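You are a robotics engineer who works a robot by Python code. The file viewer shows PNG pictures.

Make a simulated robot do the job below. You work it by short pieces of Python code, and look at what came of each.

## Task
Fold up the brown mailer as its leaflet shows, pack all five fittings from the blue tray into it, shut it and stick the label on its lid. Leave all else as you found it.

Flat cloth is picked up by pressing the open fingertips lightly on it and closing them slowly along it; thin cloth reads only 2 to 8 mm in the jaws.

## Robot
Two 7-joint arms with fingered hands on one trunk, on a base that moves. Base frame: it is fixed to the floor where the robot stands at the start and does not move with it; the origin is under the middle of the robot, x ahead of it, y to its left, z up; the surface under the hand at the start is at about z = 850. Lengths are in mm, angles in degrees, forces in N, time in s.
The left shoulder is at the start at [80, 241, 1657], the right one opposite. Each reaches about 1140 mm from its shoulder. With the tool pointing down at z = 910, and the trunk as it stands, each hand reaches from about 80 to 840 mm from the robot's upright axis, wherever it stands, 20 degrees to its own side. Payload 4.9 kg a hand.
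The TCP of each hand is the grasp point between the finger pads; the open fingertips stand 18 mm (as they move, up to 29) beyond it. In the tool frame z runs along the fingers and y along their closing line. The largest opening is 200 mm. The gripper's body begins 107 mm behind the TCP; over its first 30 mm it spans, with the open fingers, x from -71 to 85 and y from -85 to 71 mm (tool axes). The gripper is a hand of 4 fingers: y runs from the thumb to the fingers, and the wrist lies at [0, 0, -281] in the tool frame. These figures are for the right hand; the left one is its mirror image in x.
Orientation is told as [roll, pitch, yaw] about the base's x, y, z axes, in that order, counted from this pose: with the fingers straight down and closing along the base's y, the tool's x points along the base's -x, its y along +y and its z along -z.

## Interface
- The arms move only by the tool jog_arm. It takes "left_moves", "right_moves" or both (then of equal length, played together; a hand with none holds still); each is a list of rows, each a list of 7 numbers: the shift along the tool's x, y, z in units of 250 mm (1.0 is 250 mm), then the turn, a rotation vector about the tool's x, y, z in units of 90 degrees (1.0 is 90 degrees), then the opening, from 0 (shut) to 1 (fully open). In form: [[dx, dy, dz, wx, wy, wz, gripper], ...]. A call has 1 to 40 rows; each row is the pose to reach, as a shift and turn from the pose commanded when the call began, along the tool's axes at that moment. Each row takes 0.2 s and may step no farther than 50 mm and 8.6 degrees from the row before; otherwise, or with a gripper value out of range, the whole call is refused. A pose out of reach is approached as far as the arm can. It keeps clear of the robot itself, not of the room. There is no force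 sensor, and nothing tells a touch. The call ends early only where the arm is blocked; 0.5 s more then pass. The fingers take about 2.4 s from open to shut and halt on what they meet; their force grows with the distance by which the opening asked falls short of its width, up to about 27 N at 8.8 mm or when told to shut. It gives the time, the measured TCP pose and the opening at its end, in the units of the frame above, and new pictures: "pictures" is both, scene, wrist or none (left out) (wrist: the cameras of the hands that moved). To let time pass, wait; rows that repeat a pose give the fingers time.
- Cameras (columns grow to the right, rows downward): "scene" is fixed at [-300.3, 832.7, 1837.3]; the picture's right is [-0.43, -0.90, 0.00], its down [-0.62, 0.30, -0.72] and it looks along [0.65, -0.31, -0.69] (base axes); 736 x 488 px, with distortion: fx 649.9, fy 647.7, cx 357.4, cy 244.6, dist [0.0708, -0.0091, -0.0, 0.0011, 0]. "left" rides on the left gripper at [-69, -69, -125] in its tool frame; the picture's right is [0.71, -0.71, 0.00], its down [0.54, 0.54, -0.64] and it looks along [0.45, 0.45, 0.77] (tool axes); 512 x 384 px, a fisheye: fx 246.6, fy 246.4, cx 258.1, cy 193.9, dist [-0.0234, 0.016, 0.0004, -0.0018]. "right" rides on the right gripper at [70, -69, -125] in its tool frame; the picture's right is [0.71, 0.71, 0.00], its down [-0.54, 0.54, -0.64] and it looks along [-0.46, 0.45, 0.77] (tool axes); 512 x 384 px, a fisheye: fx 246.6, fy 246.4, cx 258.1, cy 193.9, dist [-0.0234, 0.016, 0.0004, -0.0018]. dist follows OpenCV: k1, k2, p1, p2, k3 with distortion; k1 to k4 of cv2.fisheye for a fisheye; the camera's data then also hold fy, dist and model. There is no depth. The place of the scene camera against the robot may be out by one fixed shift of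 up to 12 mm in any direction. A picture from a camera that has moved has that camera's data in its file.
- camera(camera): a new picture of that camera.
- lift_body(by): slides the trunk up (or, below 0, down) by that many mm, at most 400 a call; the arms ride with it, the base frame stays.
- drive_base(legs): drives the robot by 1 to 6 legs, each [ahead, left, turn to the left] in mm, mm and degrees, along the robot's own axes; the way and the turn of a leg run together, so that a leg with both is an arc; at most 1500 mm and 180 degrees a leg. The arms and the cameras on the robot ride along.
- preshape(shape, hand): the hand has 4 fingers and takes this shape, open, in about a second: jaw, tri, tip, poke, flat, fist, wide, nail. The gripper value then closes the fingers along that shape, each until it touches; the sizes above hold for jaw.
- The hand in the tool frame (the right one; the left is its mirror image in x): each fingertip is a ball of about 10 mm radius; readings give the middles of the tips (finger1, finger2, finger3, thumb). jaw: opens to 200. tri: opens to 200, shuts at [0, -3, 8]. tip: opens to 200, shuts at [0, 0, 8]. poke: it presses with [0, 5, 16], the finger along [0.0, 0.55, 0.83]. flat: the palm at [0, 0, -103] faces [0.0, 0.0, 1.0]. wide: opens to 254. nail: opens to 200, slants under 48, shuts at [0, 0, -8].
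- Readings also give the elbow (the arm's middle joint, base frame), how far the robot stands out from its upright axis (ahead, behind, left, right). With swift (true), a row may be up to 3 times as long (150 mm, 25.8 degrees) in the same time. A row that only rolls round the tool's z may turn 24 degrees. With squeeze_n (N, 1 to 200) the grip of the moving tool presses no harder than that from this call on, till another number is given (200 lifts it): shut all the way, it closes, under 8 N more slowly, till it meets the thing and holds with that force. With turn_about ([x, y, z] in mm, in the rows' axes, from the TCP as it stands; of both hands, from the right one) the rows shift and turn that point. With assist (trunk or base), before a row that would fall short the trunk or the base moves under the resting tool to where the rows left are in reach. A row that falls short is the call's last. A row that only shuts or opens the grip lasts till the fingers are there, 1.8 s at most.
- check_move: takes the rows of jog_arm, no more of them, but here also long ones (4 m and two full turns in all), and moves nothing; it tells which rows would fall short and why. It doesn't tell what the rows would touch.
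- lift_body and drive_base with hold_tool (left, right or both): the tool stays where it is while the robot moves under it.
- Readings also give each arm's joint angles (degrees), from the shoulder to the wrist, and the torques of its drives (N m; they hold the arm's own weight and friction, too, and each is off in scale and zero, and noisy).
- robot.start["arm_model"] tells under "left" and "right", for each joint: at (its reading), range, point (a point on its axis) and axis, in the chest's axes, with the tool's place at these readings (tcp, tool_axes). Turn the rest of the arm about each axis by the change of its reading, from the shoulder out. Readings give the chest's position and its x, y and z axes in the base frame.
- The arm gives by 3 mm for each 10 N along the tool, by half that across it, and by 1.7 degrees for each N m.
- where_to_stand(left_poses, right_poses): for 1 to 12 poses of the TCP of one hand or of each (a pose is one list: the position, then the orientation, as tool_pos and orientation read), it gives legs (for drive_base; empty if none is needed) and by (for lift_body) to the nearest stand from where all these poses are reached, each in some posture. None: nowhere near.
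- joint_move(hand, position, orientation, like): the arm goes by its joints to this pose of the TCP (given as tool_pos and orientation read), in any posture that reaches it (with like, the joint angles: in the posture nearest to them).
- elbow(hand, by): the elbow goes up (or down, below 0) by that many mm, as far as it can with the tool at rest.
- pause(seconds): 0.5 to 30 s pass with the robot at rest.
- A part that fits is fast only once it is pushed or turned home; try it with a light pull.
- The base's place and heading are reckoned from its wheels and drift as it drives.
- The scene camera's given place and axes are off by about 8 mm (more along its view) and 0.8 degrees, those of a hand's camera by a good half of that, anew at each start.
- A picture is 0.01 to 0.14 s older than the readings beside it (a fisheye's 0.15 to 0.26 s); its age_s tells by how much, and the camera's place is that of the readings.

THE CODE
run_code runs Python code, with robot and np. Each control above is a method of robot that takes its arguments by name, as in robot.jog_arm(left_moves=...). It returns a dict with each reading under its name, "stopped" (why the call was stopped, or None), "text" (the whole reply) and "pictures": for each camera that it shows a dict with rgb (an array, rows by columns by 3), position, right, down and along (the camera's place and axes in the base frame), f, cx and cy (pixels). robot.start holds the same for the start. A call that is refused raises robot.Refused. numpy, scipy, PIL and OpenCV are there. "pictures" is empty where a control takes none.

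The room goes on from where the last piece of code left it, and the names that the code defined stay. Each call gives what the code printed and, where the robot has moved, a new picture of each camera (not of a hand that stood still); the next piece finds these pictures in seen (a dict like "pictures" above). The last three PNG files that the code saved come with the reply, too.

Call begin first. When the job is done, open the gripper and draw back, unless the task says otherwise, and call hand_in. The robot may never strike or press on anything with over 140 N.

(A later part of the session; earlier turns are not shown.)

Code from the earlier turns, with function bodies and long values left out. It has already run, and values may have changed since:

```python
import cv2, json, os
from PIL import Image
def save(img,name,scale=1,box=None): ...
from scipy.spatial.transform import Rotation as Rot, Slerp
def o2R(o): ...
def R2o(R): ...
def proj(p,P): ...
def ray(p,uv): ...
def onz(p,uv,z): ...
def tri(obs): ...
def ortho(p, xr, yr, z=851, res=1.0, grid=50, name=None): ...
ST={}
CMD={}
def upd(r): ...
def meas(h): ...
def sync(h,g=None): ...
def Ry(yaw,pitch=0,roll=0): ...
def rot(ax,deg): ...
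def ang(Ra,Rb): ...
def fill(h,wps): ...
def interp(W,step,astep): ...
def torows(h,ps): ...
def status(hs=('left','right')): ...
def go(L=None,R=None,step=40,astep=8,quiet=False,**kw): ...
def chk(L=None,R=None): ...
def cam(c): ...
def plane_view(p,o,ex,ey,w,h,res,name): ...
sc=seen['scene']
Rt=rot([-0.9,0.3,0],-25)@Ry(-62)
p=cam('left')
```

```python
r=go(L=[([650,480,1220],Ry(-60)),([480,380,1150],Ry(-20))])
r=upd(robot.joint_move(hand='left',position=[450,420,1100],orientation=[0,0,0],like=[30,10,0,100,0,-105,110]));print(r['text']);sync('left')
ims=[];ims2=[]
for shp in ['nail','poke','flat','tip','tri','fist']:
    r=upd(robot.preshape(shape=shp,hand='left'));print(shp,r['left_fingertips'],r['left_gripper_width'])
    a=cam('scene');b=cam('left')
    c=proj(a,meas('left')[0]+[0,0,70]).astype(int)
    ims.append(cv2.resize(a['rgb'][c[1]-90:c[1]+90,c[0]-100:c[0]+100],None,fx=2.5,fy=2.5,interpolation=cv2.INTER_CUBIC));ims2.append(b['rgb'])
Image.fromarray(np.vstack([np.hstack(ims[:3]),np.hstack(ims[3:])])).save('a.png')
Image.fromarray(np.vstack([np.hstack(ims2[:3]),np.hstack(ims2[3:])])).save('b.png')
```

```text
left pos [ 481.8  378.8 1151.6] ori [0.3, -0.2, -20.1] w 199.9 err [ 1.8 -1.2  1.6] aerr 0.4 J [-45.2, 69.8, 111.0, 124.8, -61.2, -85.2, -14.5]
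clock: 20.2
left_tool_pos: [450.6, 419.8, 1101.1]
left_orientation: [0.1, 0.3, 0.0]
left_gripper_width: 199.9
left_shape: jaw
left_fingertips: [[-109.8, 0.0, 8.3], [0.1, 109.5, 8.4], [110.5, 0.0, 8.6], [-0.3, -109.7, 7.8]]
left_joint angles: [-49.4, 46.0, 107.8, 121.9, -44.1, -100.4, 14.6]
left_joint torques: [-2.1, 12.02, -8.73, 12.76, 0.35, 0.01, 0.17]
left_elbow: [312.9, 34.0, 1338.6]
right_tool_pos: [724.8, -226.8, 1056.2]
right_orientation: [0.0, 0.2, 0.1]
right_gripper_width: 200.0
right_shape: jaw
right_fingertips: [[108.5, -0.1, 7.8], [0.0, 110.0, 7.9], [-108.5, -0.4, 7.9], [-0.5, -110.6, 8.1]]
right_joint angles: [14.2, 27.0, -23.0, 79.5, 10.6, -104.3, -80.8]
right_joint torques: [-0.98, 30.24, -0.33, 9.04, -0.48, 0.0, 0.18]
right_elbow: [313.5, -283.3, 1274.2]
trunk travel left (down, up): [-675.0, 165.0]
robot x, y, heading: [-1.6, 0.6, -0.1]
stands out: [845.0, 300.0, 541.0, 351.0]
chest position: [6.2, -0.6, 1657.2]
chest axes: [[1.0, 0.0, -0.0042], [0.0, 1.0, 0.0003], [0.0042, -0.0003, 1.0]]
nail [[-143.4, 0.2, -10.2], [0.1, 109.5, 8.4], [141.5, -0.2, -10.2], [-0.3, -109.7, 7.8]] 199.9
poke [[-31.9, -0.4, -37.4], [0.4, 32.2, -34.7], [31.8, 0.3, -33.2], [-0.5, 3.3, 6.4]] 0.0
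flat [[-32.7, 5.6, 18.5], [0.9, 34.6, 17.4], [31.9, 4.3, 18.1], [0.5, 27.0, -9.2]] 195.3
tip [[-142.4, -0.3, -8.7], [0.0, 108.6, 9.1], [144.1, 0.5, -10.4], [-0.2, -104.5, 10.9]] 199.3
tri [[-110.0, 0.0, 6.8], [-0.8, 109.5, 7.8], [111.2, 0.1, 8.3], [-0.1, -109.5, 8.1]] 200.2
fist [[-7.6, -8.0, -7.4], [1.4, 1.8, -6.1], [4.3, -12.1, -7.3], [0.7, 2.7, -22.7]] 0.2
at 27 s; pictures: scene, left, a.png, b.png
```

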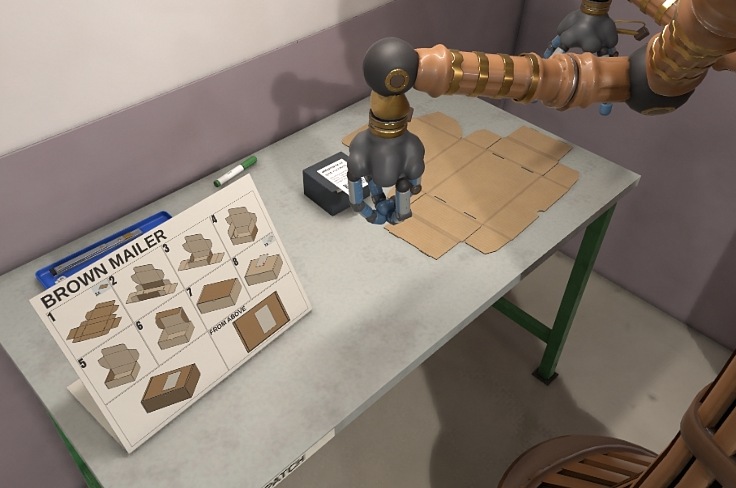

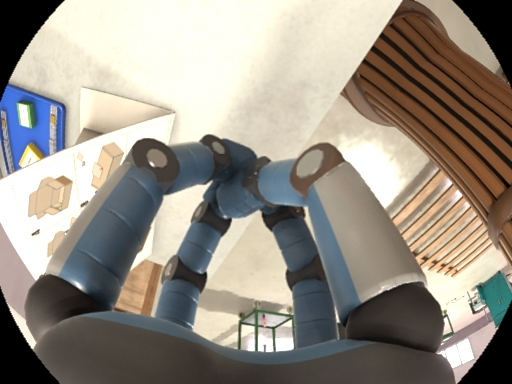

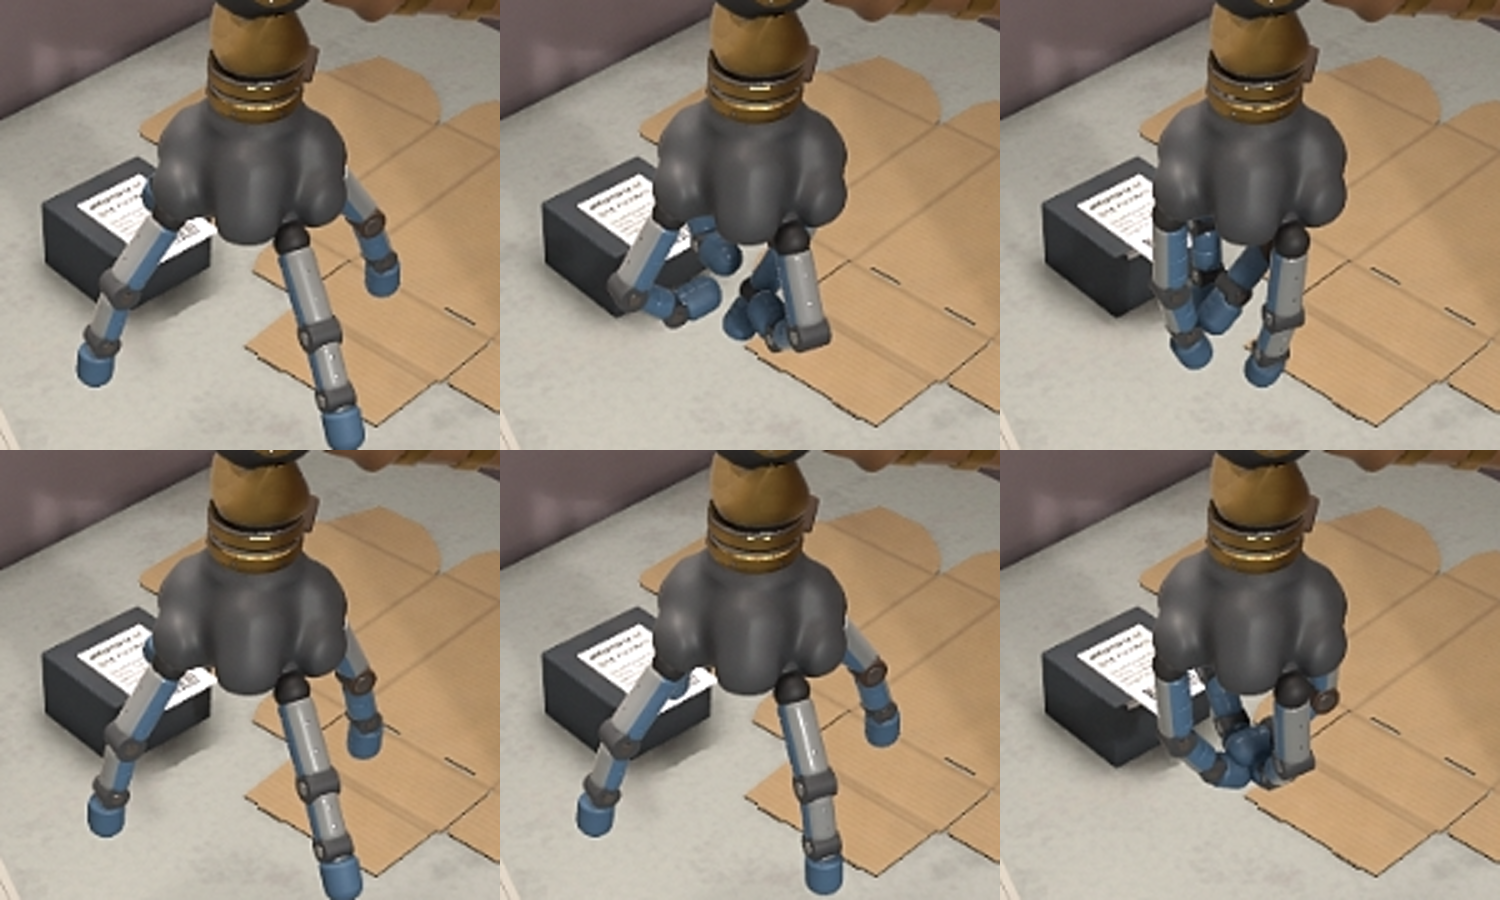

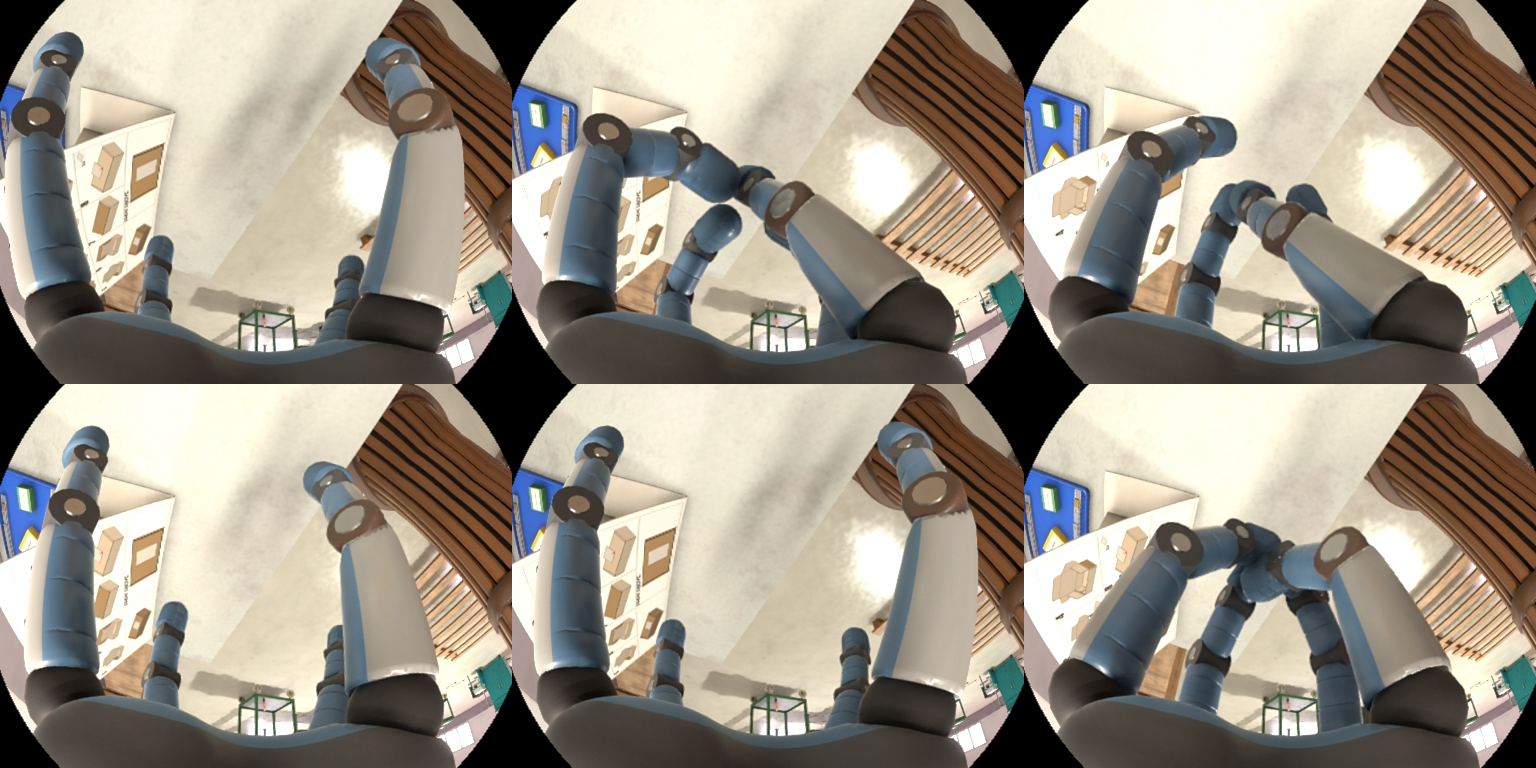

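```python
from scipy.optimize import least_squares
AM=robot.start['arm_model']
def fk(h,q,chest=None,full=False):
    m=AM[h];T=np.eye(3);t=np.zeros(3);pts=[]
    for i in range(7):
        a=np.array(m['axis'][i]);pt=np.array(m['point'][i]);pts.append(T@pt+t)
        Ri=Rot.from_rotvec(a/np.linalg.norm(a)*np.radians(q[i]-m['at'][i])).as_matrix()
        t=T@(pt-Ri@pt)+t;T=T@Ri
    cp,cR=(np.array(ST['chest position']),np.array(ST['chest axes']).T) if chest is None else chest
    p=cR@(T@np.array(m['tcp'])+t)+cp;R=cR@T@np.array(m['tool_axes']).T
    if full: return p,R,[cR@x+cp for x in pts]
    return p,R
for h in('left','right'):
    p_,R_,pts=fk(h,ST[h+'_joint angles'],full=True);print(p_.round(1),R2o(R_).round(1),np.round(pts))
def ik(h,p,R,q0,chest=None,w=0.02):
    lo,hi=np.array(AM[h]['range']).T;lo=lo+2;hi=hi-2;q0=np.clip(np.array(q0,float),lo+.1,hi-.1)
    def f(q):
        a,B=fk(h,q,chest);return np.r_[a-p,Rot.from_matrix(B.T@R).as_rotvec()*300,w*(q-q0)]
    s_=least_squares(f,q0,bounds=(lo,hi));return s_.x.round(1),np.linalg.norm(s_.fun[:6]).round(1)
r=upd(robot.preshape(shape='nail',hand='left'));CMD['left'][2]=1.0
ims=[];ims2=[]
for g in [0.3,0.2,0.1,0.0]:
    r=go(L=[(None,None,g)],quiet=True);robot.pause(seconds=0.5);print(g,r['left_fingertips'],r['left_gripper_width'])
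    a=cam('scene');b=cam('left')
    c=proj(a,meas('left')[0]+[0,0,70]).astype(int)
    ims.append(cv2.resize(a['rgb'][c[1]-90:c[1]+90,c[0]-100:c[0]+100],None,fx=3,fy=3,interpolation=cv2.INTER_CUBIC));ims2.append(cv2.resize(b['rgb'][60:290,130:390],None,fx=2.5,fy=2.5,interpolation=cv2.INTER_CUBIC))
Image.fromarray(np.vstack([np.hstack(ims[:2]),np.hstack(ims[2:])])).save('a.png')
Image.fromarray(np.vstack([np.hstack(ims2[:2]),np.hstack(ims2[2:])])).save('b.png')
```

```text
[ 444.6  419.7 1102.9] [ 0.1 -0.1 -0. ] [[  79.  240. 1768.]
 [  79.  240. 1657.]
 [ 142.  167. 1564.]
 [ 313.   29. 1338.]
 [ 375.  152. 1332.]
 [ 444.  419. 1384.]
 [ 444.  419. 1314.]]
[ 719.3 -225.8 1058.7] [ 0.1 -0.1 -0. ] [[  79. -242. 1768.]
 [  79. -242. 1657.]
 [ 138. -257. 1538.]
 [ 313. -284. 1276.]
 [ 450. -269. 1270.]
 [ 719. -226. 1339.]
 [ 719. -226. 1269.]]
0.3 [[-145.9, -0.2, -13.7], [0.4, 37.0, -1.6], [140.5, -0.3, -8.0], [-0.9, -38.3, -0.1]] 56.9
0.2 [[-144.8, 0.0, -12.8], [0.5, 29.3, -9.6], [142.3, 0.6, -9.9], [0.4, -30.6, -8.1]] 40.3
0.1 [[-142.3, 0.4, -9.8], [0.6, 18.5, -8.7], [145.0, -0.2, -13.6], [-0.2, -19.3, -7.9]] 18.8
0.0 [[-138.3, -0.7, -6.6], [0.1, 6.9, -9.1], [142.5, -0.2, -9.7], [1.2, -6.8, -8.5]] 0.0
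at 38 s; pictures: scene, a.png, b.png
```

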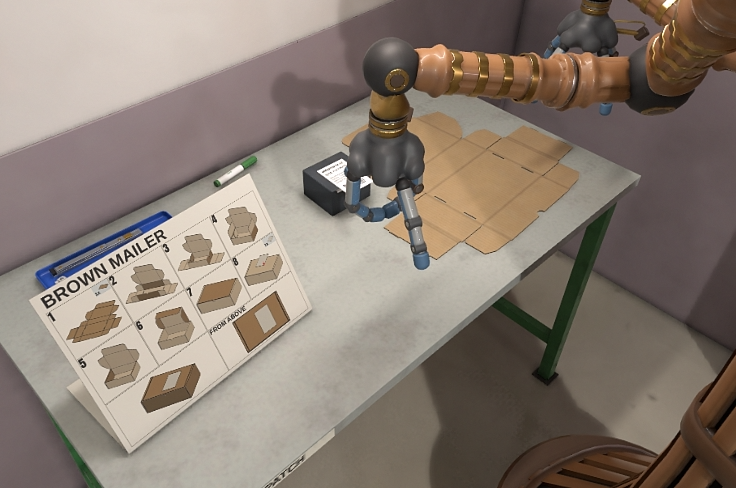

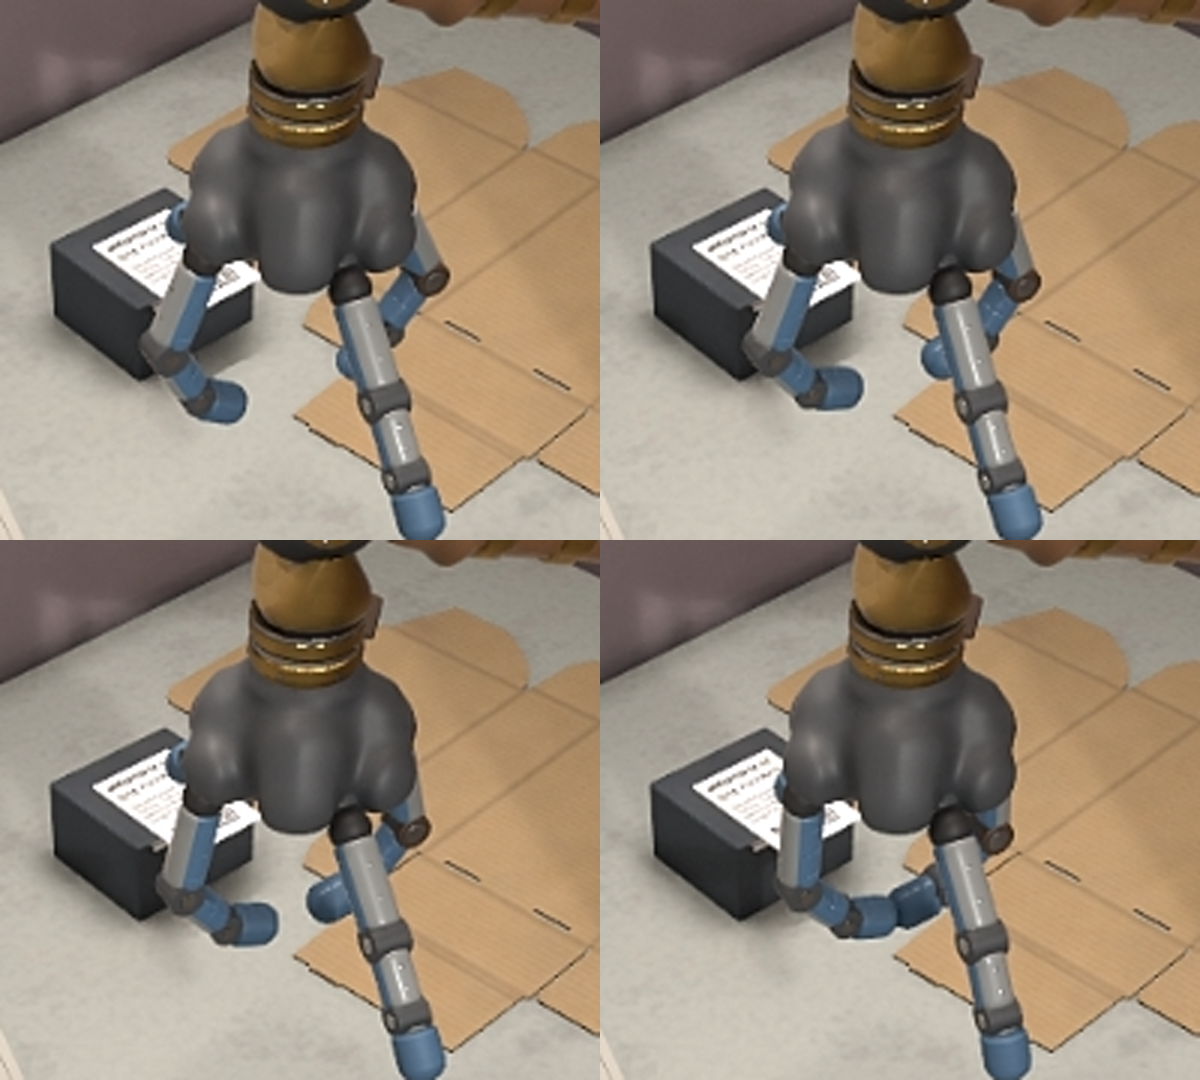

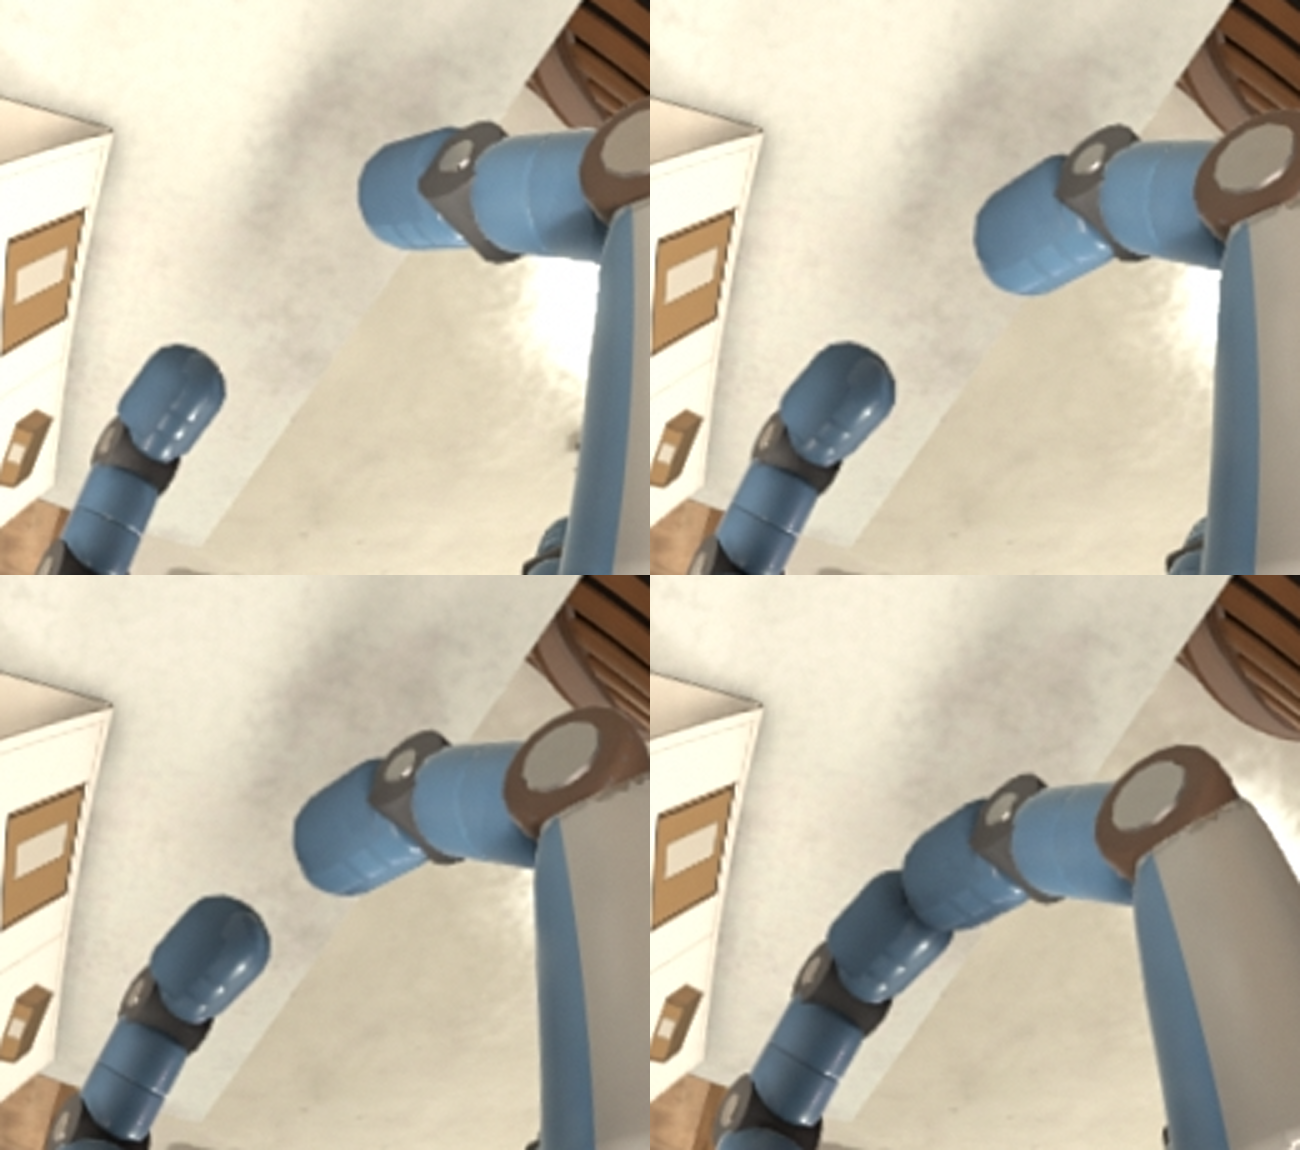

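```python
r=upd(robot.preshape(shape='jaw',hand='left'));CMD['left'][2]=1.0
q,e=ik('left',np.array([600,300,1060.]),Ry(0),[-10,25,-30,95,20,-105,90]);print(q,e,np.round(fk('left',q,full=True)[2][3]))
r=upd(robot.joint_move(hand='left',position=[600,300,1060],orientation=[0,0,0],like=list(map(float,q))));sync('left');status();print(ST['left_elbow'])
```

```text
[  16.8   11.1  -11.9  100.8    2.5 -111.7   85.8] 0.0 [ 202.  269. 1226.]
left pos [ 600.1  301.4 1059.8] ori [0.0, -0.1, -0.2] w 199.8 err [0. 0. 0.] aerr 0.0 J [14.2, 10.2, -8.6, 102.3, 1.6, -111.9, 84.8]
right pos [ 724.7 -226.4 1056.3] ori [0.0, 0.2, 0.1] w 200.0 err [0.  0.3 0.1] aerr 0.0 J [14.2, 27.0, -23.0, 79.5, 10.6, -104.3, -80.8]
[199.0, 265.7, 1225.0]
at 45 s; pictures: scene, left
```

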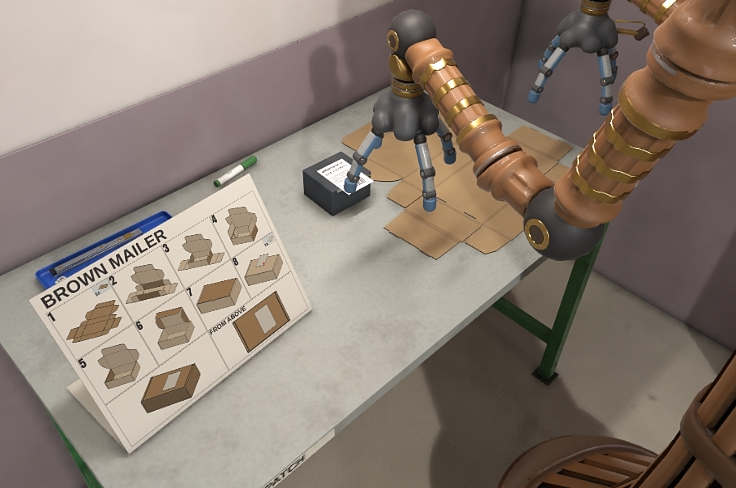

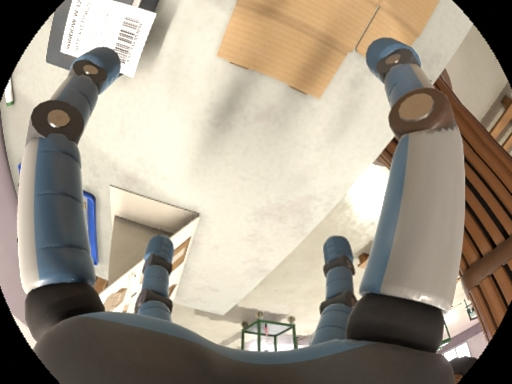

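```python
sc=seen['scene']
th=np.radians(18.1);ex=np.array([np.cos(th),np.sin(th),0]);ey=np.array([-np.sin(th),np.cos(th),0])
def T_(P): return np.array([P@ex,P@ey,P[2]]).round()
for q_,z in [((612,262),0),((736,345),0),((545,378),0),((640,175),850),((421,71),850),((333,429),850),((0,273),850),((312,311),850),((129,453),850)]:
    print(q_,T_(onz(sc,q_,z)))
print(T_(np.array([695,5,850.])))
save(sc['rgb'],'a.png',3,(330,60,736,400))
```

```text
(612, 262) [  601. -1102.     0.]
(736, 345) [   99. -1042.     0.]
(545, 378) [ 464. -451.    0.]
(640, 175) [ 424. -499.  850.]
(421, 71) [1142. -500.  850.]
(333, 429) [423. 512. 850.]
(0, 273) [1171.  763.  850.]
(312, 311) [645. 367. 850.]
(129, 453) [622. 779. 850.]
[ 662. -211.  850.]
at 45 s; pictures: a.png
```

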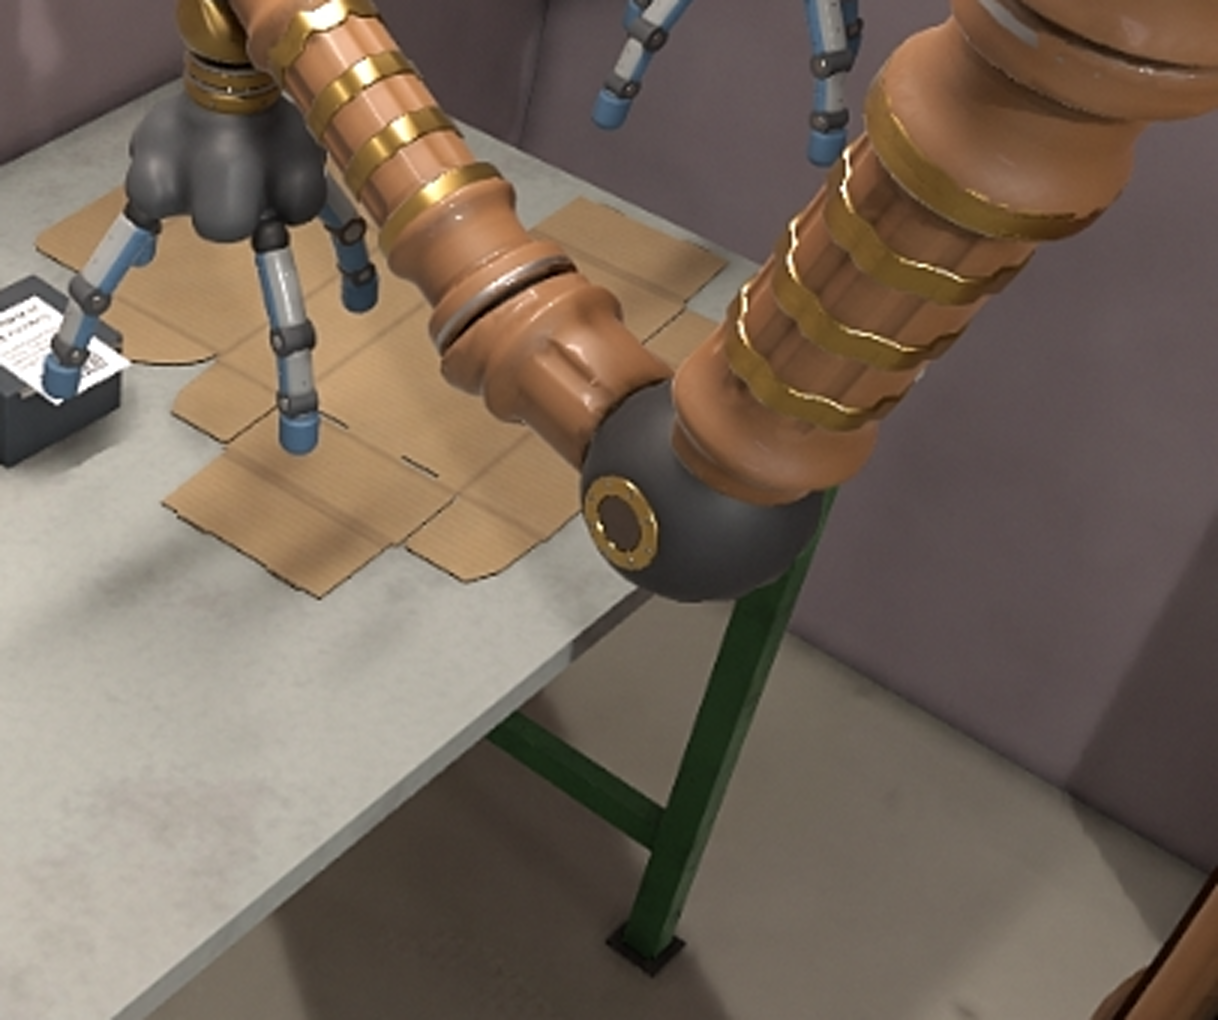

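```python
r=upd(robot.drive_base(legs=[[138,-165,20.5]]));print(r['stopped'],r['robot x, y, heading'])
WY=21.0
Rw=rot([0,0,1],-WY);tw=np.zeros(3)   # working = Rw@base+tw
def meas(h): return Rw@np.array(ST[h+'_tool_pos'],float)+tw,Rw@o2R(ST[h+'_orientation'])
def wpic(p):
    q=dict(p);q['position']=Rw@p['position']+tw
    for k in('right','down','along'): q[k]=Rw@p[k]
    return q
def cam(c):
    r=robot.camera(camera=c);q=wpic(r['pictures'][c]);q['name']=c
    if c!='scene': q['tool']=meas(c)
    return q
def chest(): return Rw@np.array(ST['chest position'])+tw,Rw@np.array(ST['chest axes']).T
_fk=fk
def fk(h,q,ch=None,full=False): return _fk(h,q,chest() if ch is None else ch,full)
def status(hs=('left','right')):
    for h in hs:
        p,R=meas(h)
        print(h,'pos',p.round(1),'ori',R2o(R).round(1),'w',ST[h+'_gripper_width'],'err',np.round(p-CMD[h][0],1),'aerr %.1f'%ang(R,CMD[h][1]),'J',np.round(ST[h+'_joint angles']).astype(int),'elb',(Rw@np.array(ST[h+'_elbow'])+tw).round())
def jmove(h,p,R,like=None):
    kw={} if like is None else {'like':list(map(float,like))}
    r=upd(robot.joint_move(hand=h,position=list(map(float,Rw.T@(np.array(p,float)-tw))),orientation=list(map(float,R2o(Rw.T@R))),**kw))
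    if r['stopped']: print('STOPPED',r['stopped']);sync(h)
    else: CMD[h]=[np.array(p,float),R,CMD[h][2]]
    status([h])
def shape(h,s_):
    r=upd(robot.preshape(shape=s_,hand=h));CMD[h][2]=1.0
    if r['stopped']: print('STOPPED',r['stopped'])
def tips(h):
    p,R=meas(h);return (np.array(ST[h+'_fingertips'])@R.T+p).round(1)
def wait(t=0.5): return upd(robot.pause(seconds=t))
wait();sync('left');sync('right');status();print(chest())
pl=cam('left');pr=cam('right');sc=cam('scene')
ortho(pr,(400,1150),(-600,150),852,0.8,50,'a.png');
```

```text
None [163.5, -136.9, 20.8]
left pos [ 705.7  114.4 1060.4] ori [ 0.1  0.2 -0.4] w 199.8 err [0. 0. 0.] aerr 0.0 J [  14   10   -9  102    2 -112   85] elb [ 304.   77. 1223.]
right pos [ 829.8 -413.  1056.8] ori [-0.1  0.2 -0.4] w 200.0 err [0. 0. 0.] aerr 0.0 J [  14   27  -23   80   11 -104  -81] elb [ 418. -469. 1278.]
(array([ 111.96425142, -184.37018849, 1657.1       ]), array([[ 1.00003249e+00,  4.15560843e-03,  4.21435238e-03],
       [-4.15560843e-03,  1.00003249e+00,  9.60936792e-05],
       [-4.20000000e-03, -1.00000000e-04,  1.00000000e+00]]))
at 48 s; pictures: scene, right, left, a.png
```

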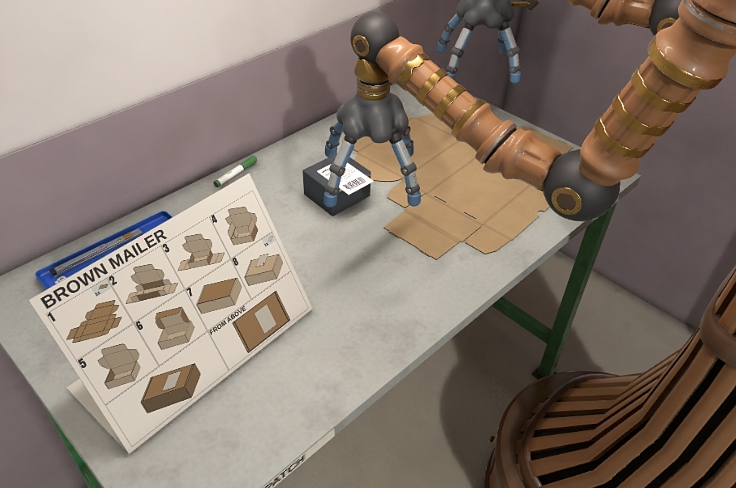

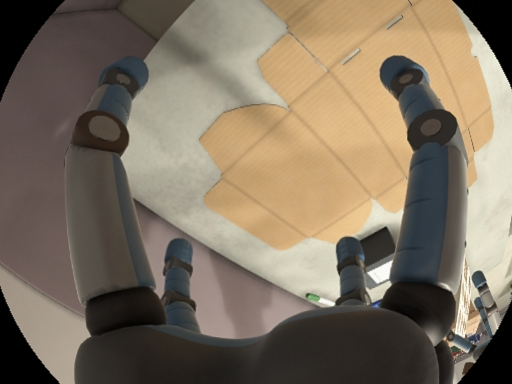

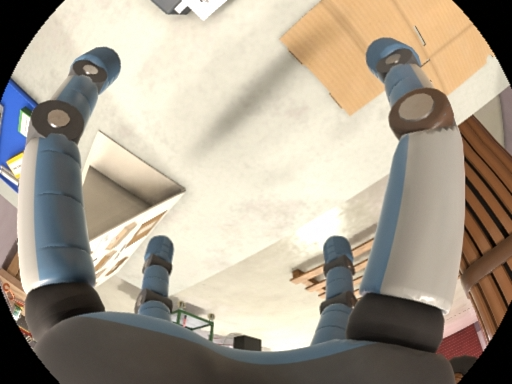

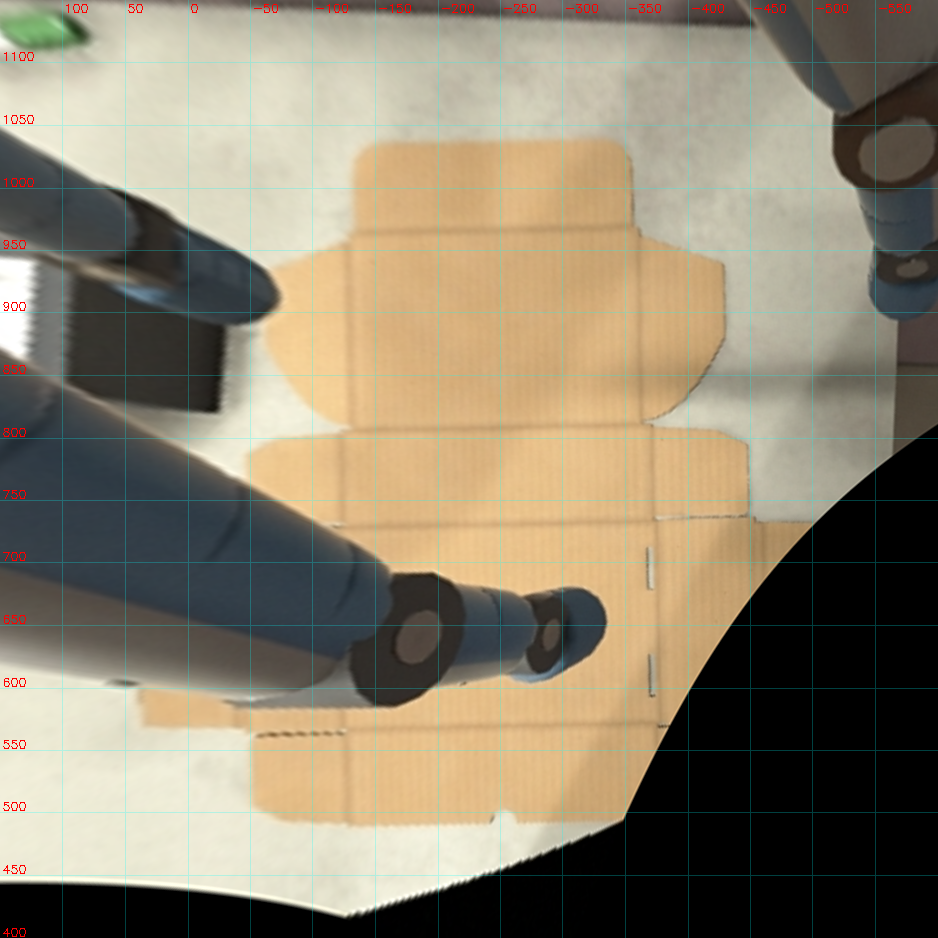

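```python
VR=[pr];VL=[]
for pos,yaw in [((650,-330,1020),20),((620,-250,1020),-45),((650,-200,1020),-120),((720,-250,1020),-200),((620,-400,950),-100),((560,-260,950),-45)]:
    r=go(R=[(pos,Ry(yaw))],quiet=True);wait();VR.append(cam('right'))
go(R=[((620,-560,1020),Ry(-45))])
for pos,yaw in [((650,-120,1020),-200),((620,-200,1020),-135),((650,-260,1020),-60),((720,-200,1020),10),((620,-80,950),-100),((560,-200,950),-135)]:
    r=go(L=[(pos,Ry(-100) if yaw==-200 else None),(pos,Ry(yaw))] if yaw==-200 else [(pos,Ry(yaw))],quiet=True);wait();VL.append(cam('left'))
go(L=[((620,80,1020),Ry(-135))])
SC0=cam('scene')
ims=[ortho(v,(450,1070),(-560,70),852,1.6,0) for v in VR[1:]+VL]
Image.fromarray(np.vstack([np.hstack(ims[i:i+4]) for i in (0,4,8)])).save('a.png')
```

```text
right pos [ 619.1 -559.8 1019.3] ori [  0.1  -0.1 -44.8] w 200.0 err [-0.9  0.2 -0.7] aerr 0.2 J [  15    1    2  108    0 -108  -62] elb [ 227. -440. 1209.]
left pos [ 620.9   77.  1018.9] ori [ 1.000e-01 -1.000e-01 -1.349e+02] w 199.8 err [ 0.9 -3.  -1.1] aerr 0.2 J [   6   -2   -3  110    0 -108  -48] elb [ 211.   59. 1207.]
at 92 s; pictures: scene, right, left, a.png
```

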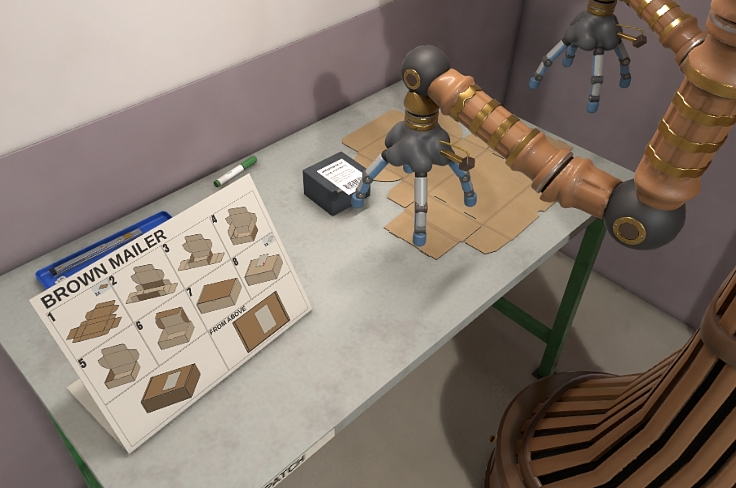

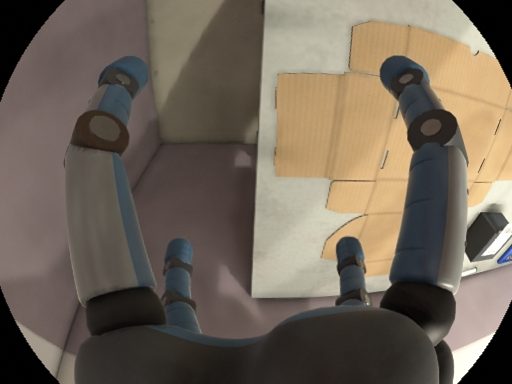

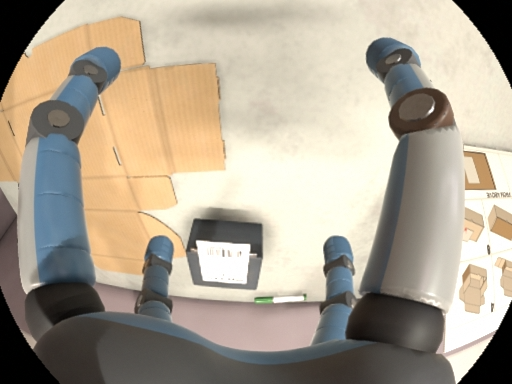

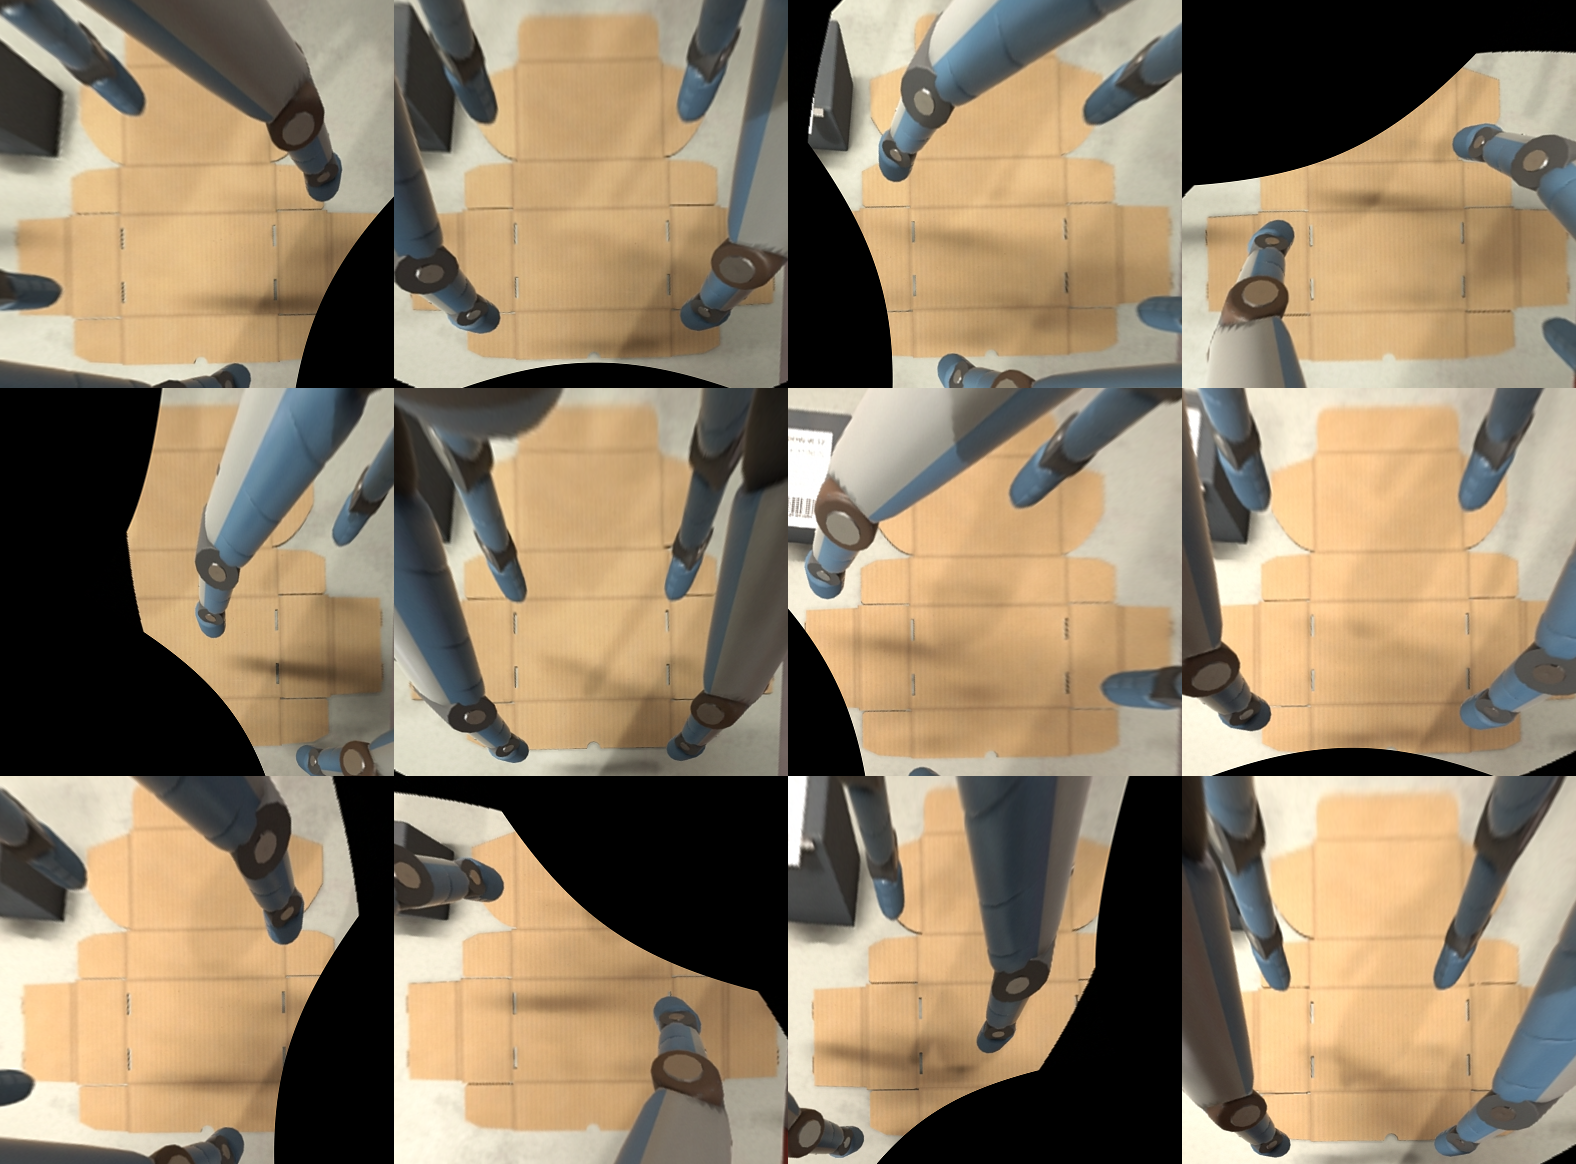

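```python
CAL={'left':np.zeros(6),'right':np.zeros(6),'scene':np.zeros(6)}
def corr(p,c=None):
    c=CAL[p['name']] if c is None else c
    A=np.array([p['right'],p['down'],p['along']]).T
    U,_,Vt=np.linalg.svd(A);A=U@Vt
    q=dict(p);q['position']=p['position']+A@c[:3];A=A@Rot.from_rotvec(np.radians(c[3:])).as_matrix()
    q['right'],q['down'],q['along']=A.T;return q
rawcam=cam
def hp(im):
    g=cv2.cvtColor(im,cv2.COLOR_RGB2LAB).astype(np.float32)
    L_=np.log(g[...,0]+20);f=lambda a:cv2.GaussianBlur(a,(0,0),1.2)-cv2.GaussianBlur(a,(0,0),6)
    return np.dstack([f(L_)*100,f(g[...,2])*1.0]).astype(np.float32)
def patch(v,c,z,h): return ortho(v,(c[0]-h,c[0]+h+.01-.01),(c[1]-h,c[1]+h),z,1.0,0)
F=[(732,-125),(735,-374),(568,-128),(572,-378),(808,-125),(811,-368),(962,-130),(965,-360),(695,-125),(610,-127),(697,-370),(610,-372),(497,-252),(732,-48),(735,-450),(565,-48),(570,-452),(728,30),(570,30),(733,-530),(575,-533),(495,-128),(497,-378)]
views=VR+VL+[SC0]
def okp(im): 
    im=im.astype(int);return ((im[...,2]>im[...,0]+8)|(im.max(-1)<60)).mean()<0.015
def match(z):
    obs=[]
    vs=[corr(v) for v in views]
    for fi,c in enumerate(F):
        cand=[i for i,v in enumerate(vs) if okp(patch(v,c,z,24))]
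        if len(cand)<3: continue
        ref=min([i for i in cand if views[i]['name']!='scene'],key=lambda i:np.linalg.norm(vs[i]['position']-[c[0],c[1],z]))
        T=hp(patch(vs[ref],c,z,40))[20:60,20:60]
        for i in cand:
            S=hp(patch(vs[i],c,z,40));m=cv2.matchTemplate(S,T,cv2.TM_CCOEFF_NORMED)[4:-4,4:-4]
            r_,c_=np.unravel_index(m.argmax(),m.shape)
            if m.max()<0.6 or min(r_,c_)==0 or max(r_,c_)==m.shape[0]-1: continue
            dr=0.5*(m[r_-1,c_]-m[r_+1,c_])/(m[r_-1,c_]-2*m[r_,c_]+m[r_+1,c_]);dc=0.5*(m[r_,c_-1]-m[r_,c_+1])/(m[r_,c_-1]-2*m[r_,c_]+m[r_,c_+1])
            P=np.array([c[0]-(r_+dr-16),c[1]-(c_+dc-16),z]);obs.append((fi,i,proj(vs[i],P)))
    return obs
ZT=852.
for it in range(2):
    obs=match(ZT);print(len(obs))
    def res(x):
        cal={'left':x[:6],'right':x[6:12],'scene':x[12:18]};z=x[18];X=x[19:].reshape(-1,2)
        vs=[corr(v,cal[v['name']]) for v in views]
        out=[proj(vs[i],np.r_[X[f],z])-uv for f,i,uv in obs]
        pri=np.r_[x[:12]/np.array([3,3,3,.4,.4,.4]*2),x[12:18]/np.array([15,15,15,1,1,1])]*0.5
        return np.r_[np.ravel(out),pri,(X-np.array(F)).ravel()*0.002]
    x0=np.r_[CAL['left'],CAL['right'],CAL['scene'],ZT,np.ravel(F)]
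    so=least_squares(res,x0,loss='soft_l1',f_scale=0.7);x=so.x
    CAL={'left':x[:6],'right':x[6:12],'scene':x[12:18]};ZT=x[18]
    print({k:v.round(2) for k,v in CAL.items()},ZT,np.median(np.abs(so.fun[:2*len(obs)])),np.std(so.fun[:2*len(obs)]))
def cam(c): return corr(rawcam(c))
ims=np.array([ortho(corr(v),(470,1060),(-560,60),ZT,0.5,0) for v in VR+VL]).astype(float)
bad=(ims[...,2]>ims[...,0]-5)|(ims.max(-1)<90)
ims[bad]=np.nan
med=np.nan_to_num(np.nanmedian(ims,0)).astype(np.uint8)
Image.fromarray(med).save('a.png')
```

```text
111
{'left': array([ 9.11,  1.15,  6.38, -0.4 ,  0.12,  0.44]), 'right': array([-2.27, -0.01, -4.32,  0.09, -0.63,  0.55]), 'scene': array([-2.92,  2.69,  0.67, -0.32, -0.36,  0.05])} 852.6077899742776 0.290786226884876 0.4554142357314344
146
{'left': array([10.15,  1.06,  6.22, -0.44, -0.03,  0.51]), 'right': array([-2.59, -0.47, -4.45,  0.04, -0.64,  0.65]), 'scene': array([ 8.3 , -5.96,  1.05, -0.69, -1.03,  0.13])} 852.5448483391375 0.3139470910854385 0.517845669769448
code15:51: RuntimeWarning: All-NaN slice encountered
  med=np.nan_to_num(np.nanmedian(ims,0)).astype(np.uint8)
at 92 s; pictures: a.png
```

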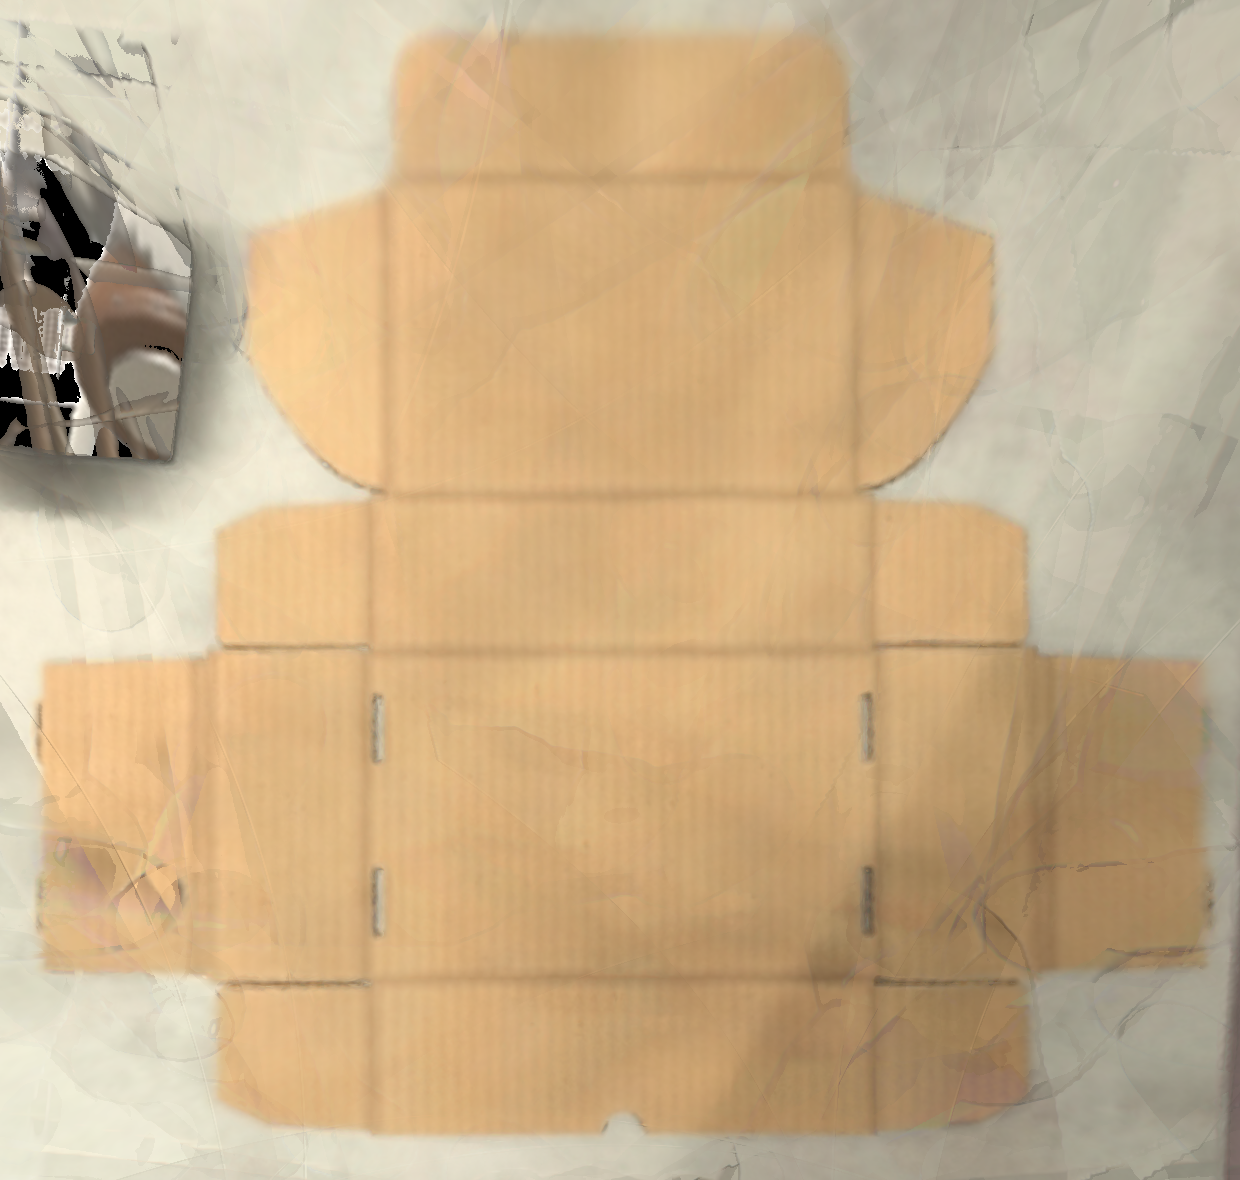

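```python
def totool(p):
    t,R=p['tool'];q=dict(p);q['position']=R.T@(p['position']-t)
    for k in('right','down','along'):q[k]=R.T@p[k]
    return q
out=[]
for h in('left','right'):
    raw=rawcam(h);im=cv2.resize(raw['rgb'],None,fx=2,fy=2,interpolation=cv2.INTER_CUBIC)
    for v,col in((raw,(255,0,0)),(corr(raw),(0,255,0))):
        q=totool(v)
        for t in ST[h+'_fingertips']:
            t=np.array(t);d=t-q['position'];d/=np.linalg.norm(d);a=np.cross(d,[0,1,0.3]);a/=np.linalg.norm(a);b=np.cross(d,a)
            pts=[proj(q,t+10*(a*np.cos(w)+b*np.sin(w)))*2+0.5 for w in np.linspace(0,6.28,30)]
            cv2.polylines(im,[np.int32(pts)],True,col,1)
    out.append(im[40:560])
    if h=='left':
        for v in (raw,corr(raw)):
            q=totool(v)
            for uv in[(419,106),(393,58)]:
                d=ray(q,uv);print(q['position']+d*(-10-q['position'][0])/d[0])
            for uv in[(57,118),(89,70)]:
                d=ray(q,uv);print(q['position']+d*(-10-q['position'][1])/d[1])
Image.fromarray(np.vstack(out)).save('a.png')
```

```text
[-10.         -97.49153415 -46.90606204]
[ -10.         -114.29681999    1.53487083]
[-103.18527439  -10.          -64.62061408]
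[-115.82629384  -10.          -28.33620428]
[-10.         -95.61275686 -58.31006372]
[ -10.         -108.80872954  -20.06657067]
[-94.67280146 -10.         -56.35546617]
[-107.79887433  -10.          -17.56201907]
at 92 s; pictures: a.png
```

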